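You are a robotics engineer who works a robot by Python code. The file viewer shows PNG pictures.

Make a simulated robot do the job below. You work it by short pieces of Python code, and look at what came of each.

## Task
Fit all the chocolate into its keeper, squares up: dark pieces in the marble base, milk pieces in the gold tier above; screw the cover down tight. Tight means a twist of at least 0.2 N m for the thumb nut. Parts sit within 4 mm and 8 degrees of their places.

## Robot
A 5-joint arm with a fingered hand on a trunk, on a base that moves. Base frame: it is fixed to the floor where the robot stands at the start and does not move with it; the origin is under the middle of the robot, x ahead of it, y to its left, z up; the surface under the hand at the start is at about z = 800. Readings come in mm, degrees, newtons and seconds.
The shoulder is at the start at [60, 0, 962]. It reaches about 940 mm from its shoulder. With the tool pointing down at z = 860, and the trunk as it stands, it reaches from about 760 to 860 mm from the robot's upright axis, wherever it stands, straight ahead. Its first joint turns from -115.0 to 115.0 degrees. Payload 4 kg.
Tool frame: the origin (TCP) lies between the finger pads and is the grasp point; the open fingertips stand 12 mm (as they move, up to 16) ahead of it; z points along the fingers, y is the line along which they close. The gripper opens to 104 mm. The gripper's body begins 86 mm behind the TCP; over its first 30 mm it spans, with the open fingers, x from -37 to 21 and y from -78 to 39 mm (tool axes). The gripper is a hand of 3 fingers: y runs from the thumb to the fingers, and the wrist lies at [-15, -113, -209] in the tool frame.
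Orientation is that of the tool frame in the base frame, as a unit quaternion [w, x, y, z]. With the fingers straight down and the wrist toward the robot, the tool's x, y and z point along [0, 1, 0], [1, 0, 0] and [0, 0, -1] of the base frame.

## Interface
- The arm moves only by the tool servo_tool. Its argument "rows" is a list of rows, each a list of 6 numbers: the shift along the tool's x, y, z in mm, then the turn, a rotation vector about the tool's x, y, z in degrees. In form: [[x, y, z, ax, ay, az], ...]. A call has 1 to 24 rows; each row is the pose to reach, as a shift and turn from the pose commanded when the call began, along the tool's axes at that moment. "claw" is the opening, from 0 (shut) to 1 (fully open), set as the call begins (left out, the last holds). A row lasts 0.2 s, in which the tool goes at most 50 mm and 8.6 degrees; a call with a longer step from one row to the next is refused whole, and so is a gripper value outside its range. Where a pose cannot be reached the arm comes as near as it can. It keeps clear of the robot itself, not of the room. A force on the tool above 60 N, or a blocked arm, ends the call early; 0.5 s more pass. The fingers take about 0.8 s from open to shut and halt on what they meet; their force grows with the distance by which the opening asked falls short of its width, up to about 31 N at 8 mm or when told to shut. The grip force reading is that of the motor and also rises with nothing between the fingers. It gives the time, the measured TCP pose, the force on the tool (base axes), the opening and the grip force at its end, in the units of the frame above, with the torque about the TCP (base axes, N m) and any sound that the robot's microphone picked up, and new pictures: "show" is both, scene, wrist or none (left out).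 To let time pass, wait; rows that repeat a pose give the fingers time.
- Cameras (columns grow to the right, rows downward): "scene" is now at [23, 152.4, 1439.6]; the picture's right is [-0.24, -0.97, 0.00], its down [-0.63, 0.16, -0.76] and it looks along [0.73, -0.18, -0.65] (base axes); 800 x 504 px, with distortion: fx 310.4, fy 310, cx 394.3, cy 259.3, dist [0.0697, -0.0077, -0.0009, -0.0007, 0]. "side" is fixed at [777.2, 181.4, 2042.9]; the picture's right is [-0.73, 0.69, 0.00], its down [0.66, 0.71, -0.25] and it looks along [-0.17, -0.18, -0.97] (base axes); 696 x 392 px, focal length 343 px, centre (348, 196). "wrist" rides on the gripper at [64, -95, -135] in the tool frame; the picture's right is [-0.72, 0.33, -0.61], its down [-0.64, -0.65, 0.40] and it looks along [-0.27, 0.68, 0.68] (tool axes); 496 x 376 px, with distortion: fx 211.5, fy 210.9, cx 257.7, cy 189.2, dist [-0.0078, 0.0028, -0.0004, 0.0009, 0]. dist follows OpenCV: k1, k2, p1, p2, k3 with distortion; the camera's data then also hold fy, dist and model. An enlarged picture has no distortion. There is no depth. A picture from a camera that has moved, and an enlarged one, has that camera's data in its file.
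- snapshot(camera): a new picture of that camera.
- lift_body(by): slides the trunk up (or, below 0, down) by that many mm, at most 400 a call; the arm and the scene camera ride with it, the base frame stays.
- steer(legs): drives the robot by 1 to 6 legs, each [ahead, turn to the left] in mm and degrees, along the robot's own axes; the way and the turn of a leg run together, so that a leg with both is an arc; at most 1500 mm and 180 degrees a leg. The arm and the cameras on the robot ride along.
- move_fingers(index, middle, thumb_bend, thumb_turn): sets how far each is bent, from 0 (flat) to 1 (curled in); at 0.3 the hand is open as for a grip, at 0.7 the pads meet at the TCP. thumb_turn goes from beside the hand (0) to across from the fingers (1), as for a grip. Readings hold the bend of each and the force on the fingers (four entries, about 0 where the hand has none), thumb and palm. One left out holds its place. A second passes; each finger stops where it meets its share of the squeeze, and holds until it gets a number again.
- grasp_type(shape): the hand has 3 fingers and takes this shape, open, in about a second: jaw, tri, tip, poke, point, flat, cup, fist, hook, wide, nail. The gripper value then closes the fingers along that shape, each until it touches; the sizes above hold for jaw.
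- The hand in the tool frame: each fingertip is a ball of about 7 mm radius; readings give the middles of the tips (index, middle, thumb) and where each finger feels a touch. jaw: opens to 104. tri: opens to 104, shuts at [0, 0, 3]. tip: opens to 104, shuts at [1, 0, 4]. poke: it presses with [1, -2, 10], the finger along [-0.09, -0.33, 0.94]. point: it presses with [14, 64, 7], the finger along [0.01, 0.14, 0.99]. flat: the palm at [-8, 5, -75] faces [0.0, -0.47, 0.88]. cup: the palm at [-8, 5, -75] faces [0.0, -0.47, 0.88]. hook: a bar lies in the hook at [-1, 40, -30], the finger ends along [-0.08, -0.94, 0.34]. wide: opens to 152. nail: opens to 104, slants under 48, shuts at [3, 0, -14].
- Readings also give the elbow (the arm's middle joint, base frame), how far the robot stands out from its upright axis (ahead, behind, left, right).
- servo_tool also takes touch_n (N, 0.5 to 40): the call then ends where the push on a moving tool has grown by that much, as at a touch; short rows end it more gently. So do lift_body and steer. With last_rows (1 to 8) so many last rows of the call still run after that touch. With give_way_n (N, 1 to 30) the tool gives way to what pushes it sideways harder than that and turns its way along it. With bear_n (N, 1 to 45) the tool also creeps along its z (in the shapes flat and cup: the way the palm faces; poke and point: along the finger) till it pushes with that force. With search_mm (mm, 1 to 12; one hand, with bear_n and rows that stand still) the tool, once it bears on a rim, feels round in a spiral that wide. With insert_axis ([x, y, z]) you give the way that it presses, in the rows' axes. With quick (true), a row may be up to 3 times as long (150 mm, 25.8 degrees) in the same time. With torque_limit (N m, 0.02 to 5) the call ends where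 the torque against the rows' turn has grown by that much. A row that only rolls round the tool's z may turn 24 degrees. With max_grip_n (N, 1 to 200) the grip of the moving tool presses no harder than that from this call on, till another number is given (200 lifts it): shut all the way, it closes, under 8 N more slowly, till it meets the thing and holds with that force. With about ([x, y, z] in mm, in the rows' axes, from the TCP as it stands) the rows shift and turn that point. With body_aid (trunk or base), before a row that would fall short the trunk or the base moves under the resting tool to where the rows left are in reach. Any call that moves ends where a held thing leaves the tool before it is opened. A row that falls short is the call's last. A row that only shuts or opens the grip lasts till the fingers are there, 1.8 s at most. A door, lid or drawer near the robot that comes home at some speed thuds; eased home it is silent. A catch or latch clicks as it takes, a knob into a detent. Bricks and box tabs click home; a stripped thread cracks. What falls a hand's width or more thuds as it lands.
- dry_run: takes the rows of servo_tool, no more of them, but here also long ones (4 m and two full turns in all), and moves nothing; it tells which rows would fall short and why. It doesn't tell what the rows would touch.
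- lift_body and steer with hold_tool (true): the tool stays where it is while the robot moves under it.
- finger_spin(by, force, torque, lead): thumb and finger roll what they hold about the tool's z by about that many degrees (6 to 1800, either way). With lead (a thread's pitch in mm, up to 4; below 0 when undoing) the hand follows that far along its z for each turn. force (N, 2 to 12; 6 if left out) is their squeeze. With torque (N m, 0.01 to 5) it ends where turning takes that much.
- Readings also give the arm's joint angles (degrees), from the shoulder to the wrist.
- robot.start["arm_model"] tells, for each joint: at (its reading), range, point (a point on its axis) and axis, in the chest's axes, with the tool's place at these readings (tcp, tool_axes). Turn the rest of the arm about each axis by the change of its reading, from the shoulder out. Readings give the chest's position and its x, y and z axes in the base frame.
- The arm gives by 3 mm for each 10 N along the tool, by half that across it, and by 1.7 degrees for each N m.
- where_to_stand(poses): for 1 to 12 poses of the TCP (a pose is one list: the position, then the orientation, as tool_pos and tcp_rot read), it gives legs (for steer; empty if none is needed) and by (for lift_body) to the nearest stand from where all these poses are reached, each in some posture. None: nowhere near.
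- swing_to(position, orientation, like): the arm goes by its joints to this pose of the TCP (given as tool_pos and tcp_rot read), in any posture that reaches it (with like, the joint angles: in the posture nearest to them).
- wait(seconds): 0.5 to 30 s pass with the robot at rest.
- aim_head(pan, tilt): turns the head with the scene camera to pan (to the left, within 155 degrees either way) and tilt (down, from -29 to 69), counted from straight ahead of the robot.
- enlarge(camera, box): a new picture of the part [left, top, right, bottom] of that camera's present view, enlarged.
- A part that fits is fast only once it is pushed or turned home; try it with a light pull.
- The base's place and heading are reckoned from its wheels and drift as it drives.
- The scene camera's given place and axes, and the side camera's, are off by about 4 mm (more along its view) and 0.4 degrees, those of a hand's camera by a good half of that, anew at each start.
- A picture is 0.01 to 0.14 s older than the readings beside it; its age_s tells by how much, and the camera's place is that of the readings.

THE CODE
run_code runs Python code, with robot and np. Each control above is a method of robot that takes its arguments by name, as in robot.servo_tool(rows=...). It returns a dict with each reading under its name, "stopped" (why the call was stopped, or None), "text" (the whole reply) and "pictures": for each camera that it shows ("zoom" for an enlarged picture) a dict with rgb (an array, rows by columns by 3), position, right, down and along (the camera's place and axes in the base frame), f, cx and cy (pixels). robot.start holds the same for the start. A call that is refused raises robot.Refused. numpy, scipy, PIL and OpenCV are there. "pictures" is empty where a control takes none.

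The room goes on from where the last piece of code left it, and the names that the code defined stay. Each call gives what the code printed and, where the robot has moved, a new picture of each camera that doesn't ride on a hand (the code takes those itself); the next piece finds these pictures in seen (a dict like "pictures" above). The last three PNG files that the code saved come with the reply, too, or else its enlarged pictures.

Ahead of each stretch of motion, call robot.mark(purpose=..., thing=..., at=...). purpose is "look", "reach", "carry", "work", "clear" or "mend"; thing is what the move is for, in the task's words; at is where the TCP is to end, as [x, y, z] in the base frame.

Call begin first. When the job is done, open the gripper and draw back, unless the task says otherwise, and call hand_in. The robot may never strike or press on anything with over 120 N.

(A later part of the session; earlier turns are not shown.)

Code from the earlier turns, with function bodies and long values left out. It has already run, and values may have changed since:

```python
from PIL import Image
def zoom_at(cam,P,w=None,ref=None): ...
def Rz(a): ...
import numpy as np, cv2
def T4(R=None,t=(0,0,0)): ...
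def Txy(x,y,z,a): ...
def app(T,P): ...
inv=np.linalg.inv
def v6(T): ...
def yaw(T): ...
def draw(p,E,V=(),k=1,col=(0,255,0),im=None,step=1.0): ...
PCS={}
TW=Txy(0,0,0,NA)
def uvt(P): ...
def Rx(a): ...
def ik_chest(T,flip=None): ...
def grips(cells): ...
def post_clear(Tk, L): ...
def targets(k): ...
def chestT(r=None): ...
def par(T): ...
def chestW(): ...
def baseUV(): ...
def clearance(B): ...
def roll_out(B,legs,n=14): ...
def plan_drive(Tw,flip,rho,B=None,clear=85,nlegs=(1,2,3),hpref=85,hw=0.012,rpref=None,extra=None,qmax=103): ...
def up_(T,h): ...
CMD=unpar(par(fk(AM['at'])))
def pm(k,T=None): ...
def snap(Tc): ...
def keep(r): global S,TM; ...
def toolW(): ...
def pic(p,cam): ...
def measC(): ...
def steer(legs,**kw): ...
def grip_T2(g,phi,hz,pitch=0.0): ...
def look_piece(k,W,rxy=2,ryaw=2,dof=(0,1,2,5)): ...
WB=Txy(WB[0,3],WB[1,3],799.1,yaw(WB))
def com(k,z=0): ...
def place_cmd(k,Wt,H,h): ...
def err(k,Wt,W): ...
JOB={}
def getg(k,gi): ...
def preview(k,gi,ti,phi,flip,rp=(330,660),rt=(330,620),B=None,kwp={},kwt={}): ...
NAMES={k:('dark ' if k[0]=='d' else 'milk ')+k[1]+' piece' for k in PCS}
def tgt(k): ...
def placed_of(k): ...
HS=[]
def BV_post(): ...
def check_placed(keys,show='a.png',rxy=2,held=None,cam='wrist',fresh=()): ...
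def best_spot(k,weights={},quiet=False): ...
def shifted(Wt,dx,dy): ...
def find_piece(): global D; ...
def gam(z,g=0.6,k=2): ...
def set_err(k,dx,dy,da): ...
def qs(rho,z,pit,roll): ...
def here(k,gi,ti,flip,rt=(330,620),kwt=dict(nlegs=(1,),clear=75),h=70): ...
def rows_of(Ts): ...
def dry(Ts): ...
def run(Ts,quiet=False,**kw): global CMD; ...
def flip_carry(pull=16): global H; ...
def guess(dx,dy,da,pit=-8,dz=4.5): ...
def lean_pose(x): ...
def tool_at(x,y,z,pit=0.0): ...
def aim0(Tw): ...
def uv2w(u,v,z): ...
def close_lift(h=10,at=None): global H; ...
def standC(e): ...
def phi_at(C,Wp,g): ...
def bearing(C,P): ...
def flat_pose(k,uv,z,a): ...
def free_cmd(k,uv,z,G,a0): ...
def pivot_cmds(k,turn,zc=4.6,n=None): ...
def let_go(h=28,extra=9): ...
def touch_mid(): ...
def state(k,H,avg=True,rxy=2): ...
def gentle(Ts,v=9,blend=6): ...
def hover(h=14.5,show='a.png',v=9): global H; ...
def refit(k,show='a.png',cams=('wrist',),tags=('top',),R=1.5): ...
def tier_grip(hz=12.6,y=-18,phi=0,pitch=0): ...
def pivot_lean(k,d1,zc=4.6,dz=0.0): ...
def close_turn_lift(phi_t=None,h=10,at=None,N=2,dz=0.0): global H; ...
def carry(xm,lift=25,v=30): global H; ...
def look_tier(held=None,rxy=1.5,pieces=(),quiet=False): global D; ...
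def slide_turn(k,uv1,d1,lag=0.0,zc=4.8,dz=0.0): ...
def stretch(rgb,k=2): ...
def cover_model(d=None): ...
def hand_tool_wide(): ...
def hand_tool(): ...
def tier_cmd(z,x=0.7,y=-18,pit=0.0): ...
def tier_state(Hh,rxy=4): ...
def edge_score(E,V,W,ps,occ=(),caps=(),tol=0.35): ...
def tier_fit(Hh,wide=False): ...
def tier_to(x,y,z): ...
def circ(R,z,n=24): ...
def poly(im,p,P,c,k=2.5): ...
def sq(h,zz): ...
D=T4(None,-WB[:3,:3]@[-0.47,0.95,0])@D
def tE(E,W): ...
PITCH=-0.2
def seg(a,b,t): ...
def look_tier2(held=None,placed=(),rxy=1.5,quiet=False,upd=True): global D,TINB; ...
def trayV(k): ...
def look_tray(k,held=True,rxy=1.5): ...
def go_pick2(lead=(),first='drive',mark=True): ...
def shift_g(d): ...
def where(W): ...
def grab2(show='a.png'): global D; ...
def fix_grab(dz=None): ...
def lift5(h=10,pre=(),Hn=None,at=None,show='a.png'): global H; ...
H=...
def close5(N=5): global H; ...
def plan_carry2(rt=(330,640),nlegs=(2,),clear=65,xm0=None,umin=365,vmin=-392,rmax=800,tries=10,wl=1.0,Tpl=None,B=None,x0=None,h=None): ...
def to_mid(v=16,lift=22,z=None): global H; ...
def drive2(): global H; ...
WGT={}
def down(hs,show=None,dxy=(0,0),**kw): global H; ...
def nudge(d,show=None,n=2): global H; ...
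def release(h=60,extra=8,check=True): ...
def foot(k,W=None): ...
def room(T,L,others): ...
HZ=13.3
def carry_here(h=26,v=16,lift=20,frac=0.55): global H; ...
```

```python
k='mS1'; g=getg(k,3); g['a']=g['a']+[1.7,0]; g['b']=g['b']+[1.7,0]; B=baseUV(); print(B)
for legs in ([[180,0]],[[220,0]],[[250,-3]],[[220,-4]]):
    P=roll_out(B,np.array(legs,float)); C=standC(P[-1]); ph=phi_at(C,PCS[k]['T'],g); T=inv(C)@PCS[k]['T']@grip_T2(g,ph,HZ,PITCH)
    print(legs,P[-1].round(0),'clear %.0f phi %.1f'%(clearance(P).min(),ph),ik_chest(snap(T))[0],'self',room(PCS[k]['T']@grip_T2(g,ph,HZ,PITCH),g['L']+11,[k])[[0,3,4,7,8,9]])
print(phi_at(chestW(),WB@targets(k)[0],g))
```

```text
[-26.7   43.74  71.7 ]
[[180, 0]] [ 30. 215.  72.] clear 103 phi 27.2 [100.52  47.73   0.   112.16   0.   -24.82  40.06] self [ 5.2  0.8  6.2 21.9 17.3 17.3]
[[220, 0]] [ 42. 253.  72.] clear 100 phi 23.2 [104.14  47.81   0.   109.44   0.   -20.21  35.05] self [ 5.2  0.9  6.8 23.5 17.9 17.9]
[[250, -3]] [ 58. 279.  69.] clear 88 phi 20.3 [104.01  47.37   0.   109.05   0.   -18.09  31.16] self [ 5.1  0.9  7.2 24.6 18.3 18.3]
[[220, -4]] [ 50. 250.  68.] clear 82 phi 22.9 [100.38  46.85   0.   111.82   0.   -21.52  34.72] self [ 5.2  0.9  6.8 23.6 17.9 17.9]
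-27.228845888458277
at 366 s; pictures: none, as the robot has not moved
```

```python
legs=[[205,0]]; P=roll_out(B,np.array(legs,float)); C=standC(P[-1]); HZ=13.5; ph=phi_at(C,PCS[k]['T'],g)
JOB.update(k=k,g=g,ti=0,phi=ph,pick=dict(legs=legs),Tpre=snap(inv(C)@up_(PCS[k]['T']@grip_T2(g,ph,HZ,PITCH),62)))
print(par(CMD),par(JOB['Tpre']))
go_pick2(); e=grab2('b.png'); print(S.get('touch'))
```

```text
[ 554.57 -102.78 -205.96  135.68  -38.16] [ 591.85  -99.57 -236.09  136.36   36.89]
  t 368.3 stop None F [0.3, 0.3, -0.2] w 66.7 grip 0.0 ff [0.1, 0.0, 0.0, 0.0, 0.0, 0.0] q [101.7, 30.5, 0.0, 118.7, 0.0, -13.5, -38.7] touch None
   base [ 39.39 241.03  71.66] track [ 0.02 -5.58  1.37]
  t 370.9 stop None F [-0.1, -0.2, -0.1] w 50.1 grip 0.1 ff [0.0, 0.0, 0.1, 0.1, 0.0, 0.1] q [102.7, 38.8, 0.0, 112.8, 0.0, -15.2, 36.4] touch None
   track err (world) [ 2.63 -5.25  2.15] [ 0.09 -0.16 -0.47]
   mS1 moved [-2.19 -1.43 -0.09] rot [0.   0.   0.06] q 1.65 inl 0.76 n 272
   mS1 moved [-0.07  0.01 -0.02] rot [0.   0.   0.13] q 0.00 inl 0.77 n 249
   phi 24.2 [102.9   47.31   0.   111.69   0.   -22.42  36.92]
   mS1 moved [ 0.71 -0.26 -0.91] rot [0.   0.   0.01] q 1.76 inl 0.83 n 217
   tcp off (along, across, up) [ 0.82 -0.38  3.06] rot [-0.21 -0.01 -0.18] F [-0.3, 0.3, 0.1]
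   mS1 moved [ 1.18 -1.04  0.47] rot [ 0.    0.   -0.05] q 1.80 inl 0.83 n 215
   tcp off (along, across, up) [-0.47  0.62  1.03] rot [ 0.31 -0.24  0.04] F [-0.5, 0.1, -0.1]
None
at 373 s; pictures: scene, side, a.png, b.png
```

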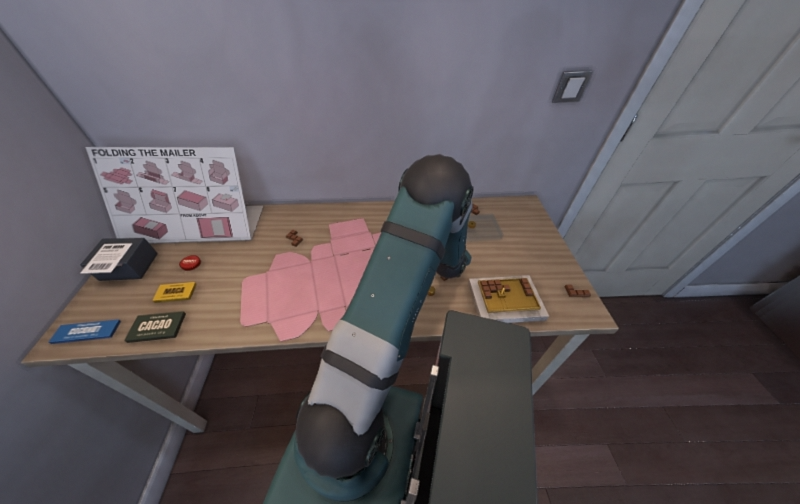

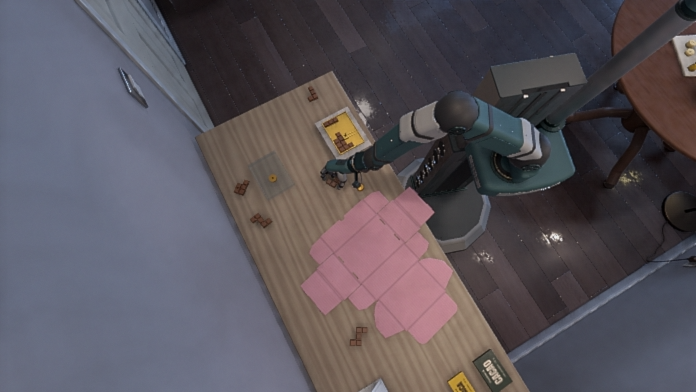

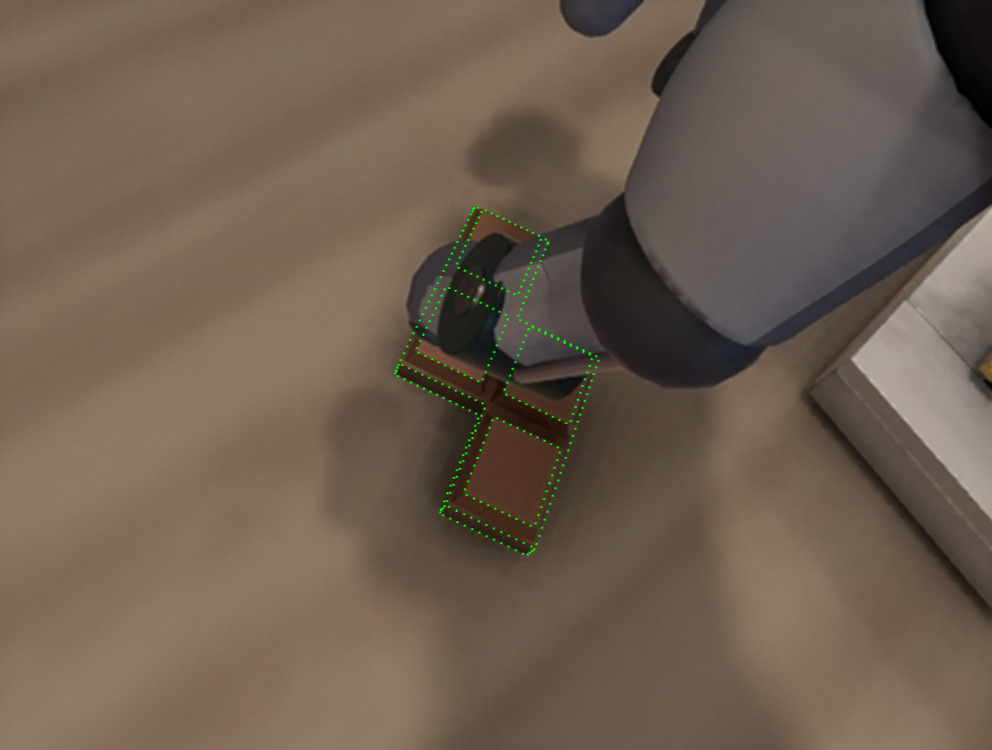

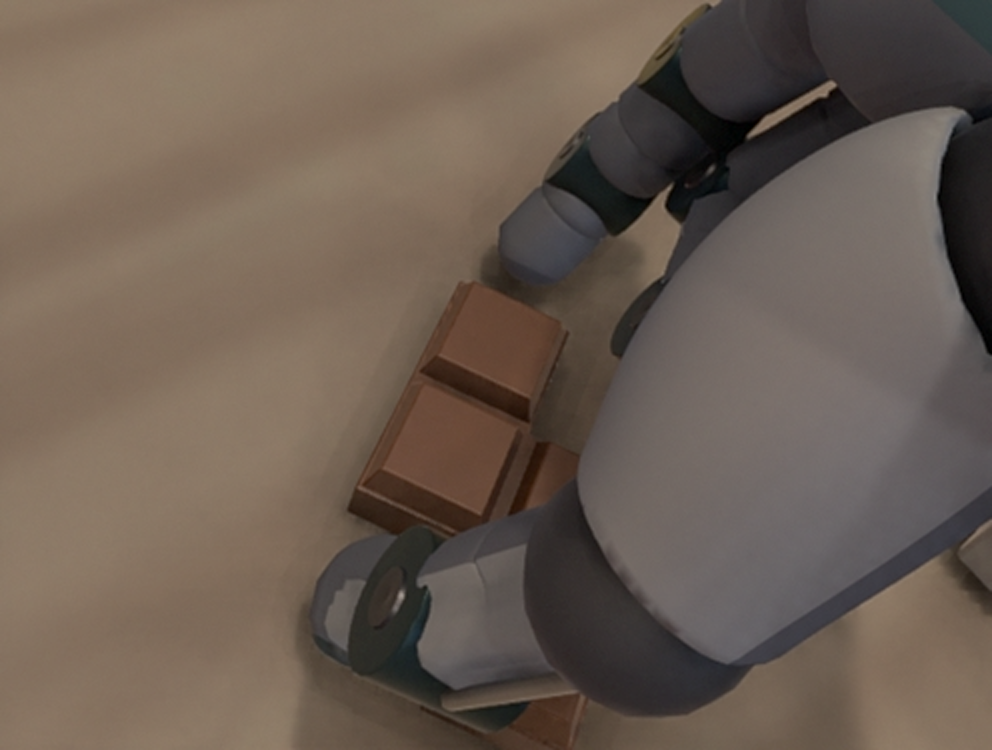

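```python
shift_g(np.array([-0.5,0])); e=fix_grab(-0.1); print(S.get('touch'),S['finger forces'])
ok=abs(e[2])<0.8 and S['force'][2]<3.2 and close5(); print(ok)
```

```text
mS1 moved [-1.14 -0.17  0.57] rot [0.   0.   0.06] q 1.80 inl 0.79 n 214
   tcp off (along, across, up) [0.04 0.03 0.13] rot [-0.2   0.15  0.06] F [-0.7, 0.3, 3.4]
[None, None, [-5.4, -36.7, 11.2]] [0.1, 0.0, 0.0, 0.0, 2.5, 0.0]
False
at 374 s; pictures: scene, side, 2657_zoom.png, 2658_zoom.png
```

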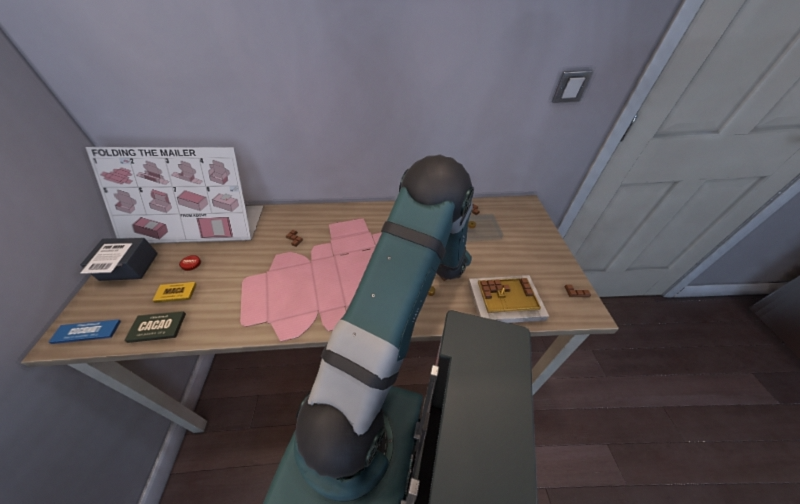

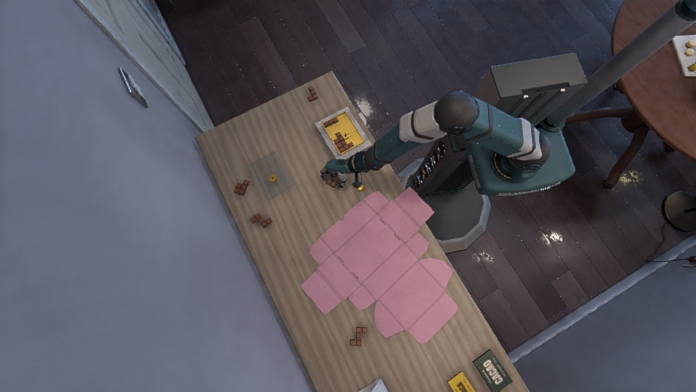

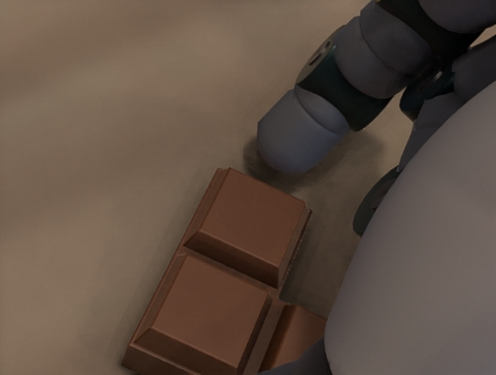

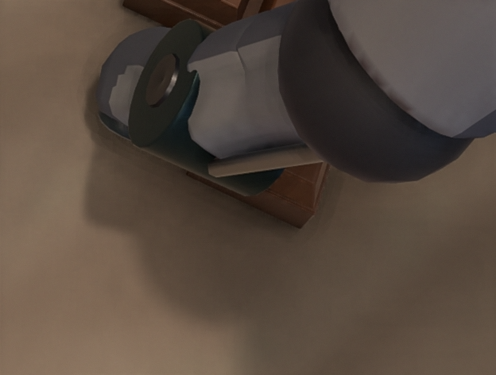

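```python
def close5(N=5,T=None):
    global H
    k=JOB['k']; T=CMD if T is None else T; HS.clear(); r=run([T,T,T],claw=0.0,max_grip_n=N); H=state(k,inv(toolW())@JOB['W']); HS.clear()
    print('   tcp over piece bottom %.1f'%inv(H)[2,3]); f=S['finger forces']; return min(f[0],f[4])>1.4 and S['finger_force']>2.2
T=snap(up_(CMD@T4(Rx(0.7)),0.25)); print((chestT()@T@np.r_[0,-30,10,1]-chestT()@CMD@np.r_[0,-30,10,1])[2],(chestT()@T@np.r_[0,30,10,1]-chestT()@CMD@np.r_[0,30,10,1])[2])
```

```text
0.44635520239251036 0.0012099190402068416
at 374 s; pictures: none, as the robot has not moved
```

```python
ok=close5(T=snap(up_(CMD@T4(Rx(0.9)),0.3))); print(ok)
Ts,Hn,Wend=slide_turn(k,None,-50); print(len(Ts),yaw(inv(TW)@Wend)-yaw(inv(TW)@toolW()@H),[ik_chest(T)[0].round(0).tolist() for T in Ts[::5]])
b=plan_drive(tgt(k)@inv(Hn),False,(330,600),nlegs=(1,),clear=70,hpref=72,hw=0.05,qmax=105)
```

```text
t 375.1 stop None F [0.16, 0.1, 0.94] w 36.4 grip 5.3 ff [2.1, 0.0, 0.0, 0.1, 2.6, 0.0] q [102.9, 47.3, 0.0, 111.2, 0.0, -21.4, 36.3] touch [[0.9, 18.2, 5.3], None, [-1.0, -23.0, 5.4]]
   track err (world) [ 2.19 -7.97  0.93] [ 0.05 -0.3  -0.46]
   t 375.1 com in tool [ -8.9  -11.05   1.79] (free [ -9.55 -10.17   3.4 ] ) rot [0.85 1.14 0.23] z 800.5 inl 0.79/346 w 36.4 F 5.3 2.1 2.6
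   tcp over piece bottom 12.5
True
15 64.7806874457718 [[103.0, 47.0, 0.0, 111.0, 0.0, -20.0, 34.0], [101.0, 47.0, 0.0, 106.0, 0.0, -10.0, 9.0], [98.0, 46.0, 0.0, 108.0, 0.0, -14.0, -24.0]]
legs [[-209.2, 0.26]] end [-25.  43.  72.] rho 381 q1 102 az -29.8 clear 99 cost 2.0
at 375 s; pictures: scene, side, 2664_zoom.png, 2665_zoom.png, 2666_zoom.png
```

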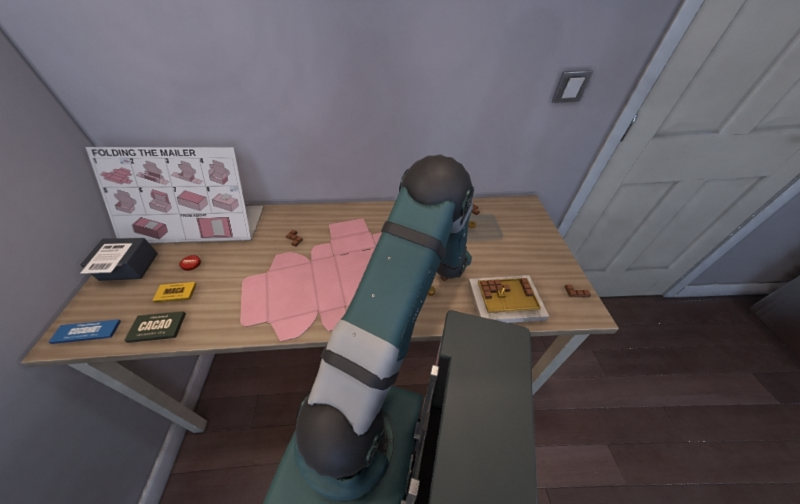

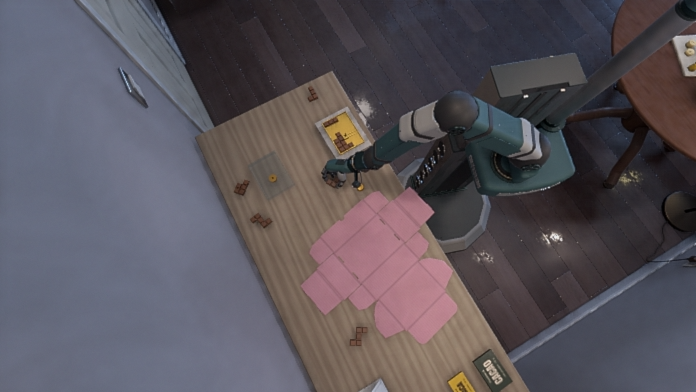

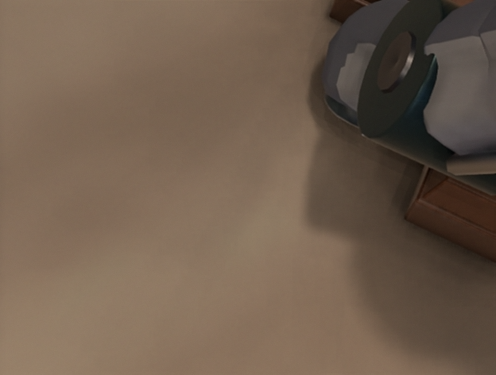

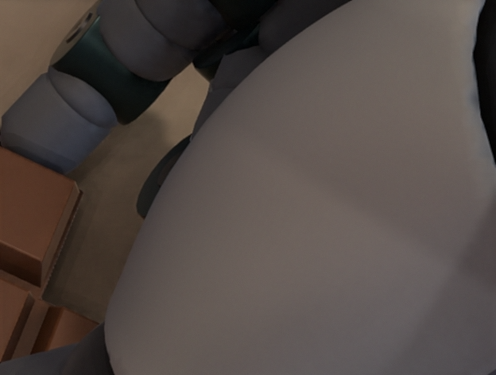

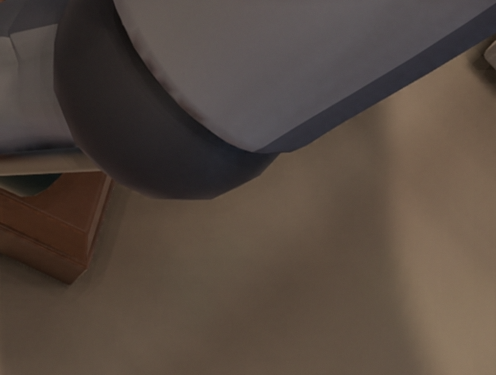

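```python
robot.mark(purpose='carry',thing=NAMES[k],at=[float(a) for a in (inv(D)@tgt(k)@inv(Hn))[:3,3]])
r=run(Ts); assert not r['stopped']; HS.clear(); H=state(k,Hn,rxy=2.5); print('   tcp over piece bottom %.1f'%inv(H)[2,3],'tilt',v6(inv(T4(Rz(yaw(toolW()@H))))@T4((toolW()@H)[:3,:3]))[3:5])
p=pic(zoom_at('wrist',(inv(D)@toolW())[:3,3],170),'wrist'); Image.fromarray(draw(p,*pm(k,toolW()@H),2,im=gam(p,0.8),step=2)).save('a.png')
```

```text
t 378.4 stop None F [-0.7, -0.7, 1.7] w 35.7 grip 2.8 ff [3.2, 0.0, 0.0, 0.0, 2.8, 0.1] q [97.2, 45.8, 0.0, 112.0, 0.0, -22.1, -39.6] touch [[0.5, 19.1, 5.4], None, [0.7, -21.2, 5.0]]
   track err (world) [ 4.55 -3.88  2.03] [-0.04 -0.42 -0.4 ]
   t 378.4 com in tool [ -8.18 -10.69  11.78] (free [ -8.14 -10.73  11.71] ) rot [ 0.37 -0.43 -1.44] z 799.8 inl 0.93/358 w 35.7 F 2.8 3.2 2.8
   tcp over piece bottom 13.9 tilt [ 0.28 -0.25]
at 378 s; pictures: scene, side, a.png
```

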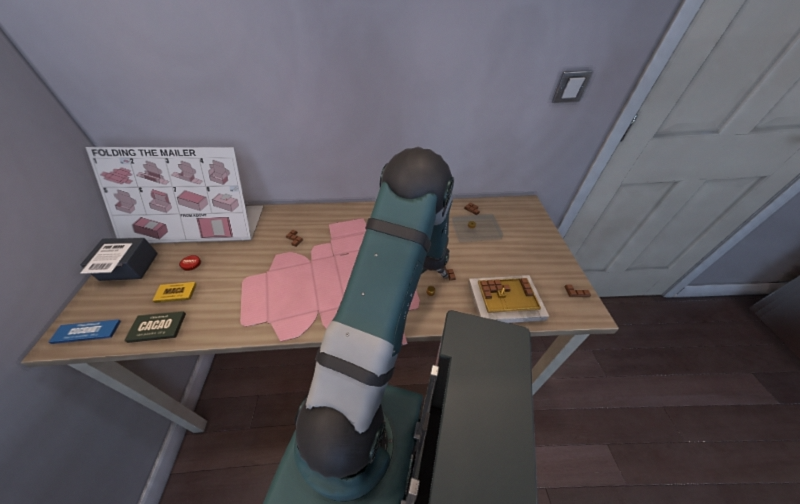

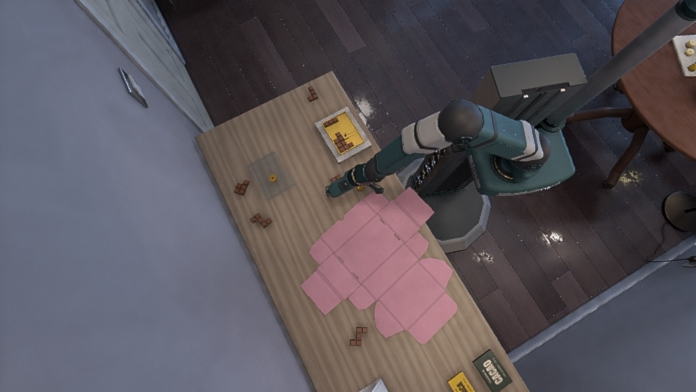

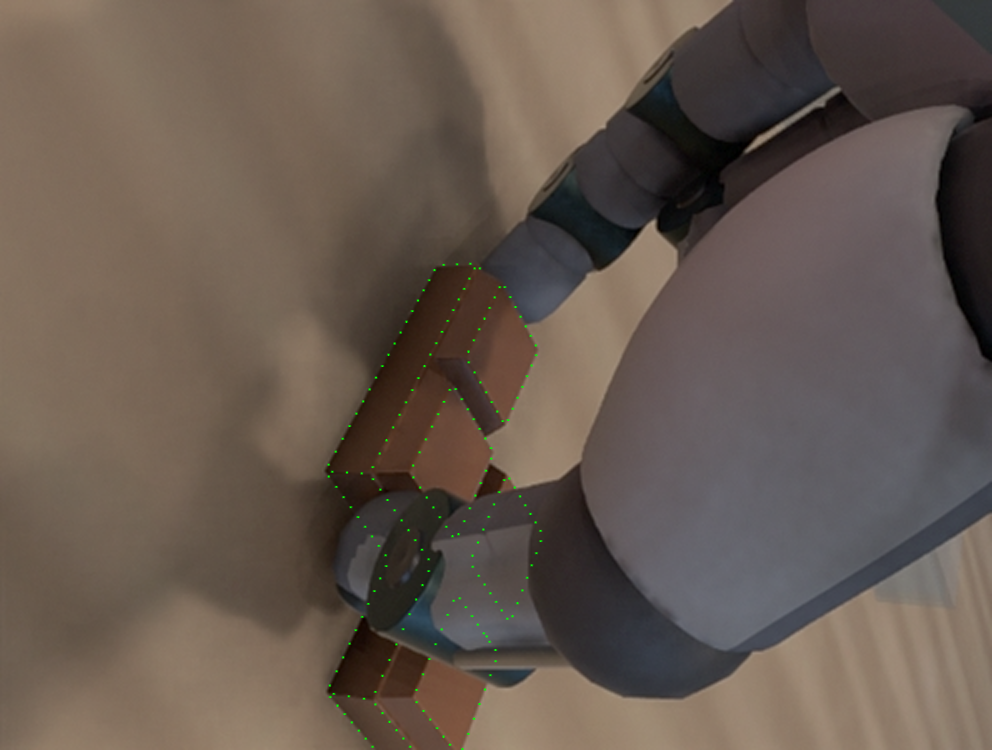

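```python
r=run(gentle([CMD,snap(up_(CMD,9))],5),quiet=True); HS.clear(); H=state(k,H); print(inv(H)[2,3])
if inv(H)[2,3]<15.2 and min(S['finger forces'][0],S['finger forces'][4])>2.2:
    r=run(gentle([CMD,snap(up_(CMD,50))],11),quiet=True); H=state(k,H); print(inv(H)[2,3],'tilt',v6(inv(T4(Rz(yaw(toolW()@H))))@T4((toolW()@H)[:3,:3]))[3:5])
    b=plan_drive(tgt(k)@inv(H),False,(330,600),nlegs=(1,),clear=70,hpref=72,hw=0.05,qmax=105); JOB['place']=b
    print([round(post_clear(inv(WB)@standC(e)@measC(),JOB['g']['L']),1) for e in b['P'][::2]]); print([app(inv(WB)@standC(e)@measC()@H,com(k,0)).round(0).tolist() for e in b['P'][::2]])
```

```text
t 379.8 com in tool [ -3.66 -11.29  18.83] (free [ -2.86 -12.24  17.01] ) rot [-0.21 -0.5   0.41] z 799.5 inl 0.87/451 w 20.7 F 0.0 1.0 0.6
22.082867726713857
at 380 s; pictures: scene, side, 2679_zoom.png, 2680_zoom.png
```

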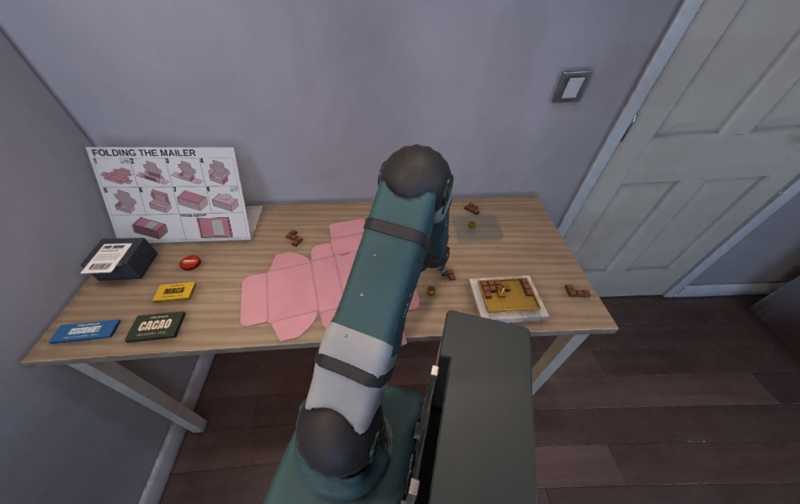

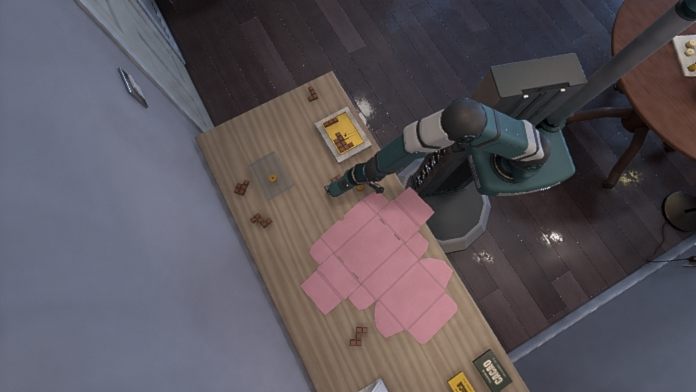

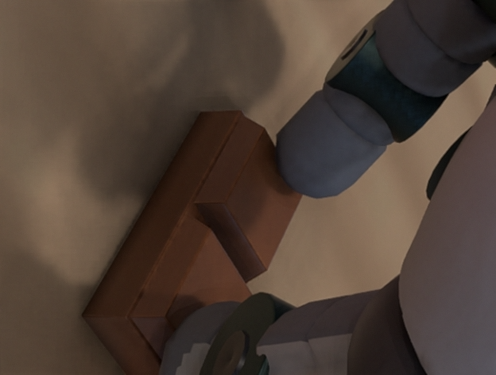

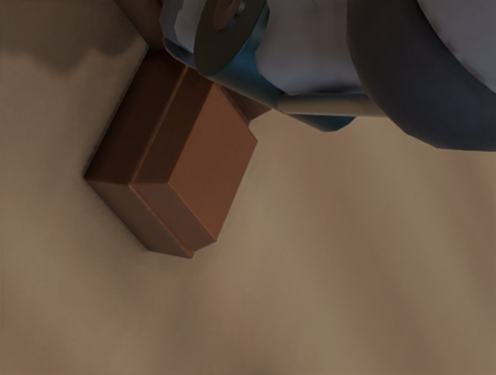

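```python
W=toolW()@H; c=app(W,com(k)); W0=Txy(0,0,app(W,com(k,0))[2],yaw(W)); W0[:2,3]=c[:2]-app(W0,com(k))[:2]
W0=look_piece(k,W0,rxy=3); dz=800.7-W0[2,3]; D=T4(None,(0,0,dz))@D; W0[2,3]=800.7; PCS[k]['T']=W0; print(uvt(app(W0,com(k))),yaw(inv(TW)@W0),baseUV())
HZ=13.0
for phi in (-2,-5):
    a,b=preview(k,3,0,phi,False,rp=(330,640),rt=(335,620),kwp=dict(nlegs=(1,),clear=70),kwt=dict(nlegs=(1,),clear=70))
```

```text
mS1 moved [ 0.24 -0.85 -0.52] rot [ 0.    0.   -0.29] q 2.25 inl 0.83 n 298
[568.79  28.33] 94.1321533473206 [ 39.98 241.23  71.63]
mS1 flat L 54 post clear 51
legs [[-300.6, 10.26]] end [-29. -51.  82.] rho 480 q1 80 az 1.5 clear 99 cost 2.5
legs [[-181.3, 1.95]] end [ -51. -231.   84.] rho 367 q1 85 az -1.5 clear 147 cost 1.9
   hand u max 722 v max 314
mS1 flat L 54 post clear 51
legs [[-256.0, 9.63]] end [-20.  -7.  81.] rho 470 q1 84 az -2.4 clear 99 cost 2.3
legs [[-189.5, 2.36]] end [ -45. -195.   84.] rho 362 q1 89 az -5.4 clear 151 cost 2.0
   hand u max 706 v max 285
at 380 s; pictures: 2683_zoom.png, 2684_zoom.png
```

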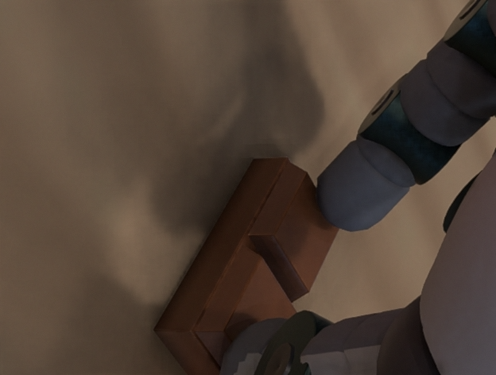

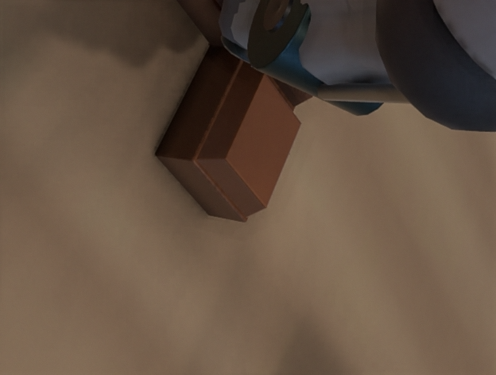

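```python
a,b=preview(k,3,0,-2,False,rp=(330,640),rt=(335,620),kwp=dict(nlegs=(1,),clear=70),kwt=dict(nlegs=(1,),clear=70))
JOB['Tpre']=snap(up_(JOB['Tpre'],-18)); JOB['g']['a']+=[0.6,0]; JOB['g']['b']+=[0.6,0]
robot.mark(purpose='mend',thing=NAMES[k],at=[float(x) for x in (inv(D)@PCS[k]['T']@grip_T2(JOB['g'],-2,HZ,PITCH))[:3,3]])
go_pick2(lead=[snap(up_(CMD,40))],first='arm',mark=False); e=grab2('b.png'); print(S.get('touch'),S['finger forces'])
```

```text
mS1 flat L 54 post clear 51
legs [[-300.6, 10.26]] end [-29. -51.  82.] rho 480 q1 80 az 1.5 clear 99 cost 2.5
legs [[-181.3, 1.95]] end [ -51. -231.   84.] rho 367 q1 85 az -1.5 clear 147 cost 1.9
   hand u max 722 v max 314
  t 381.6 stop None F [0.2, 0.5, 0.8] w 50.8 grip 0.0 ff [0.0, 0.1, 0.0, 0.0, 0.0, 0.1] q [80.6, 39.1, 0.0, 105.4, 0.0, -2.0, -3.5] touch None
   track err (world) [-1.33 -3.46  1.91] [-0.13 -0.05  0.07]
  t 383.9 stop None F [-0.3, 0.0, -0.4] w 50.8 grip 0.1 ff [0.0, 0.1, 0.0, 0.0, 0.1, 0.0] q [80.6, 39.1, 0.0, 105.5, 0.0, -2.1, -3.5] touch None
   base [-31.7  -55.84  81.63] track [-2.05  0.55 -0.7 ]
   mS1 moved [-4.71 -3.05  1.23] rot [ 0.    0.   -0.19] q 1.85 inl 0.85 n 417
   mS1 moved [ 0.03 -0.09 -0.1 ] rot [ 0.    0.   -0.03] q 0.00 inl 0.86 n 423
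   phi -1.7 [ 79.91  47.89   0.   102.35   0.    -7.29  -2.75]
   mS1 moved [-0.4  -1.84 -0.46] rot [ 0.    0.   -0.07] q 1.72 inl 0.88 n 261
   tcp off (along, across, up) [-0.09  1.33  3.5 ] rot [-0.07 -0.2  -0.14] F [0.2, -0.1, -0.2]
   mS1 moved [ 0.51  0.79 -0.01] rot [0.  0.  0.4] q 1.73 inl 0.91 n 252
   tcp off (along, across, up) [ 0.39 -0.26 -0.02] rot [-0.09 -0.04  0.2 ] F [0.6, -1.2, -1.3]
None [0.0, 0.0, 0.0, 0.0, 0.0, 0.0]
at 386 s; pictures: scene, side, a.png, b.png
```

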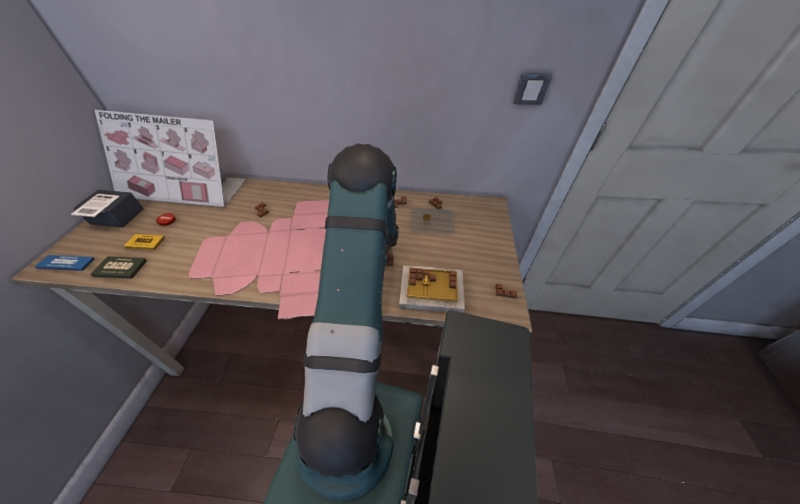

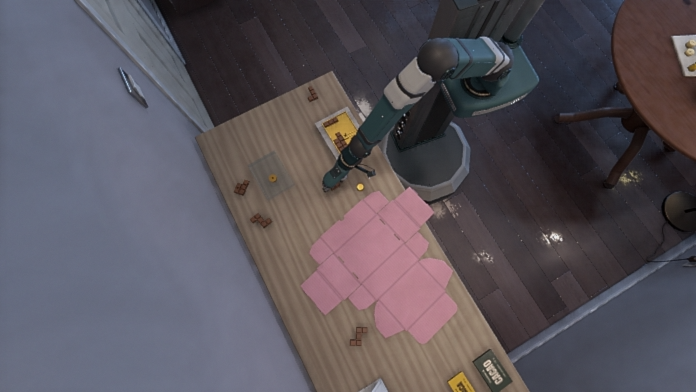

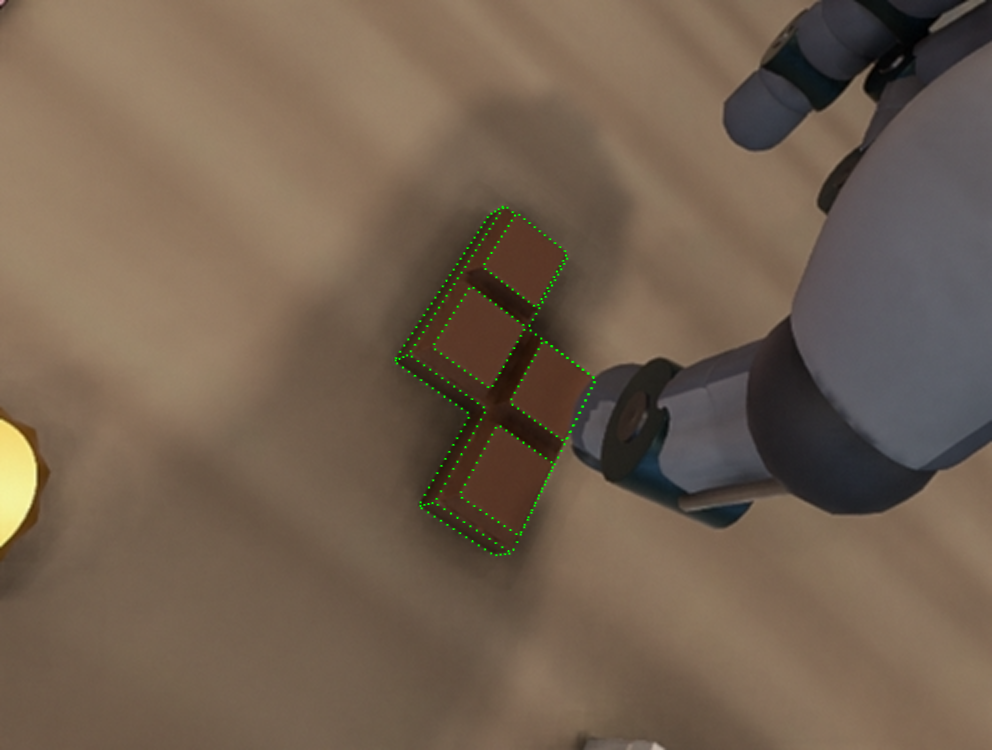

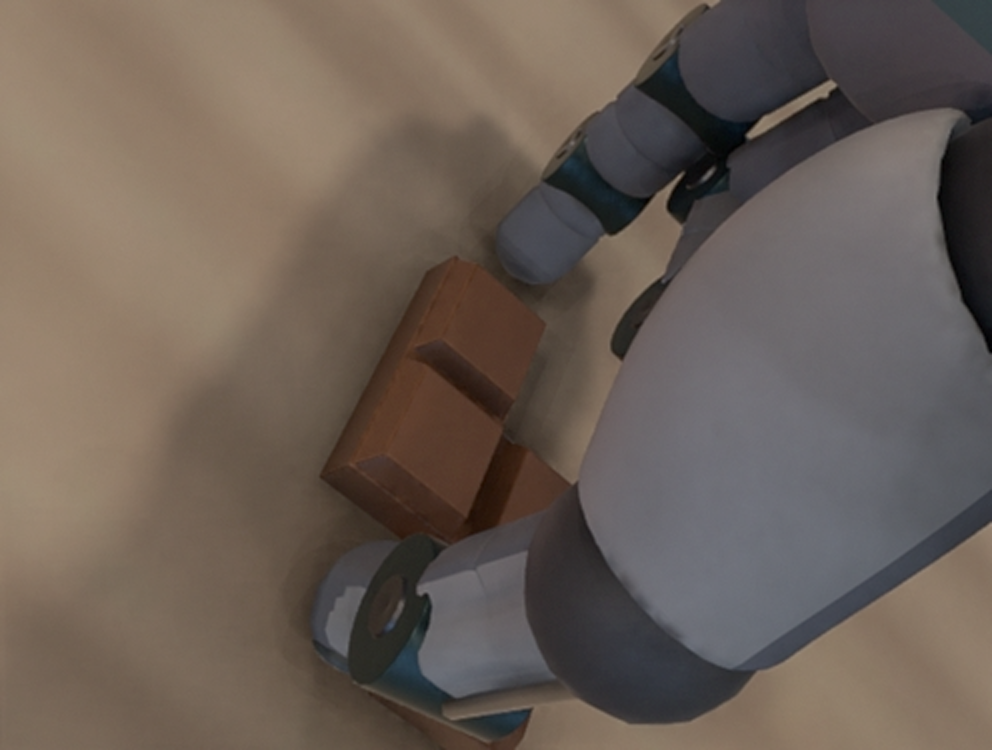

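```python
if close5(T=snap(up_(CMD,-0.8))): lift5(10)
```

```text
t 387.8 stop None F [0.89, 0.29, 2.27] w 35.7 grip 5.0 ff [5.4, 0.1, 0.0, 0.0, 5.9, 0.1] q [80.1, 47.6, 0.0, 103.4, 0.0, -8.4, -3.1] touch [[1.0, 18.7, 4.9], None, [1.1, -22.8, 5.4]]
   track err (world) [ 0.16 -2.92 -0.52] [-0.29 -0.26 -0.26]
   t 387.8 com in tool [ -7.92 -10.89   5.95] (free [ -8.32 -10.21   6.76] ) rot [-0.05 -0.51 -0.1 ] z 800.3 inl 0.88/371 w 35.7 F 5.0 5.4 5.9
   tcp over piece bottom 12.6
   t 388.9 com in tool [ -7.96 -11.02   6.49] (free [ -8.09 -10.81   6.77] ) rot [-1.23 -0.79  0.15] z 809.3 inl 0.81/376 w 35.6 F 5.0 4.5 4.3
   tcp over piece bottom 12.8 [[0.8, 17.9, 4.0], None, [1.0, -21.0, 5.1]] tilt [-1.28 -1.29]
at 389 s; pictures: scene, side, a.png
```

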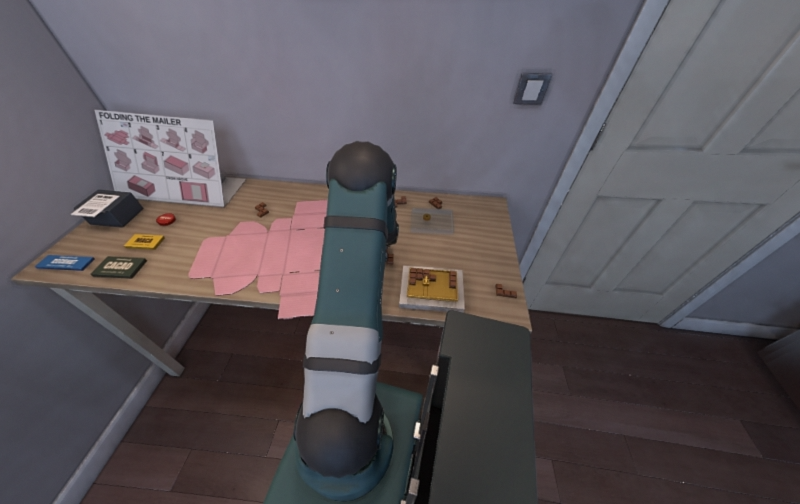

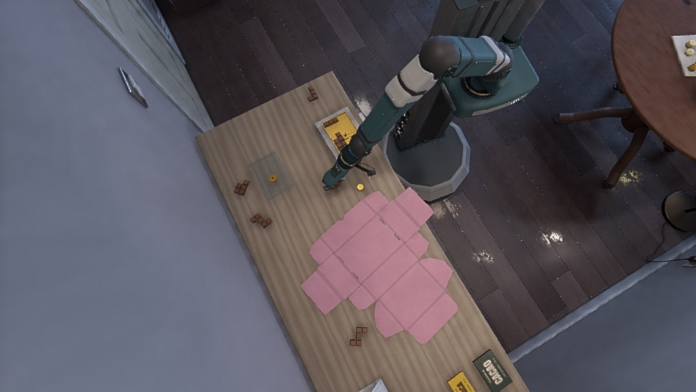

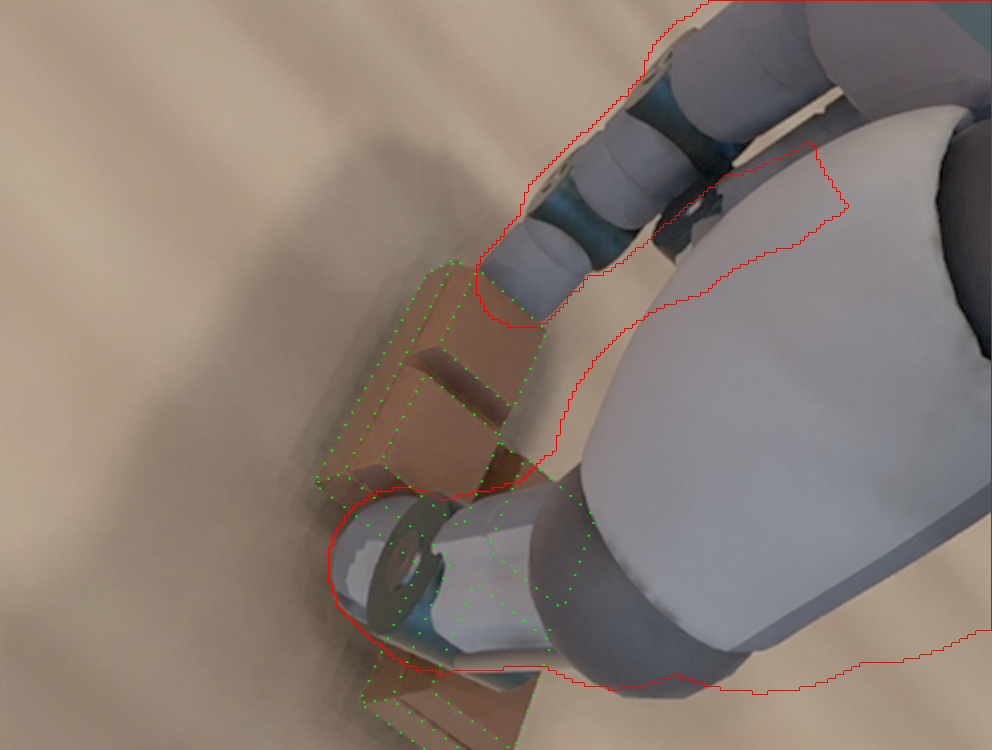

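```python
r=run(gentle([CMD,snap(up_(CMD,48))],12),quiet=True); H=state(k,H); print(inv(H)[2,3],'tilt',v6(inv(T4(Rz(yaw(toolW()@H))))@T4((toolW()@H)[:3,:3]))[3:5])
b=plan_drive(tgt(k)@inv(H),False,(335,600),nlegs=(1,),clear=70,hpref=84,hw=0.05,qmax=105); JOB['place']=b
pc=[round(post_clear(inv(WB)@standC(e)@measC(),JOB['g']['L']),1) for e in b['P'][::2]]; print(pc,app(inv(WB)@b['C']@measC()@H,com(k,0)))
if inv(H)[2,3]<14.5 and min(pc)>20:
    r=steer(b['legs']); assert not r['stopped']; H=state(k,H); look_tray(k,rxy=8)
    k='mS1'; JOB['Wt']=best_spot(k,WGT); T2,a=place_cmd(k,shifted(JOB['Wt'],0,1),H,22); print(a,err(k,JOB['Wt'],toolW()@H))
    r=run(gentle([CMD,T2],14),quiet=True); H=state(k,H); look_tray(k,rxy=3); check_placed(placed_of(k),rxy=0,held=(k,H)); JOB['Wt']=best_spot(k,WGT); print(err(k,JOB['Wt'],toolW()@H),place_cmd(k,JOB['Wt'],H,14)[1])
```

```text
t 390.4 com in tool [ -7.98 -11.01   6.5 ] (free [ -8.06 -10.89   6.69] ) rot [-0.08  0.07  0.01] z 857.7 inl 0.78/377 w 35.6 F 4.9 4.5 4.3
12.84419920107265 tilt [-1.41 -1.23]
legs [[-164.0, 2.03]] end [ -50. -213.   84.] rho 372 q1 87 az -3.4 clear 150 cost 1.9
[np.float64(157.8), np.float64(139.1), np.float64(121.1), np.float64(103.9), np.float64(88.1), np.float64(74.5), np.float64(64.1), np.float64(58.5)] [93.19 -8.61 57.91]
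  t 392.1 stop None F [-0.4, -0.6, -0.8] w 35.6 grip 4.8 ff [4.6, 0.0, 0.1, 0.1, 4.3, 0.0] q [80.2, 39.8, 0.0, 105.2, 0.0, -2.4, -3.2] touch [[0.3, 18.1, 3.9], None, [0.3, -21.1, 5.4]]
   base [ -50.53 -214.91   83.47] track [-2.38 -0.56  0.81]
   t 392.1 com in tool [ -8.03 -10.96   6.56] (free [ -8.11 -10.85   6.73] ) rot [-0.03  0.02  0.05] z 858.8 inl 0.82/372 w 35.6 F 4.8 4.6 4.3
   tier seen off by [ 3.1   1.96  1.88 -0.43] tilt [-0.5   1.24] q 2.23 score 0.81/0.85 (5) inl 0.65 n 752 alone-joint [-0.07 -0.02  0.28 -0.06]
   spot [-0.03  0.36] 0.34 gaps {'mI': 0.32, None: 0.97, 'mZ2': 0.55, 'mP': 0.74} least later 0.32
1.296097045574396 [109.97  56.57  25.61   1.82  -2.55   5.04]
   t 394.6 com in tool [ -8.02 -11.     6.74] (free [ -8.1  -10.88   6.9 ] ) rot [-0.27 -0.47  0.09] z 853.7 inl 0.83/375 w 35.6 F 5.0 4.5 4.1
   tier seen off by [ 0.28  0.53 -0.64  0.13] tilt [0.15 0.15] q 1.62 score 0.87/0.93 (3) inl 0.65 n 1074 alone-joint [ 0.05 -0.   -0.01 -0.07]
   mS2 err [ 0.06  0.16 -0.07] inl 0.87 n 375 | free [ 0.21  0.13 -0.14 -0.17 -0.25 -0.07] inl 0.90
   mT err [-0.36  0.18  0.39] inl 0.76 n 467 | free [-0.32  0.14 -0.04 -0.23 -0.05  0.36] inl 0.75
   mI err [ 0.3   0.03 -0.41] inl 0.74 n 80 | free [ 4.82 -2.79 -5.34  3.64 -2.72  1.31] inl 0.78
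   spot [-0.02  0.36] 0.34 gaps {'mI': 0.32, None: 0.97, 'mZ2': 0.55, 'mP': 0.75} least later 0.32
[ 1.43  1.13 22.45  0.62  0.85 -0.03] 0.46858713906753896
at 395 s; pictures: scene, side, a.png
```

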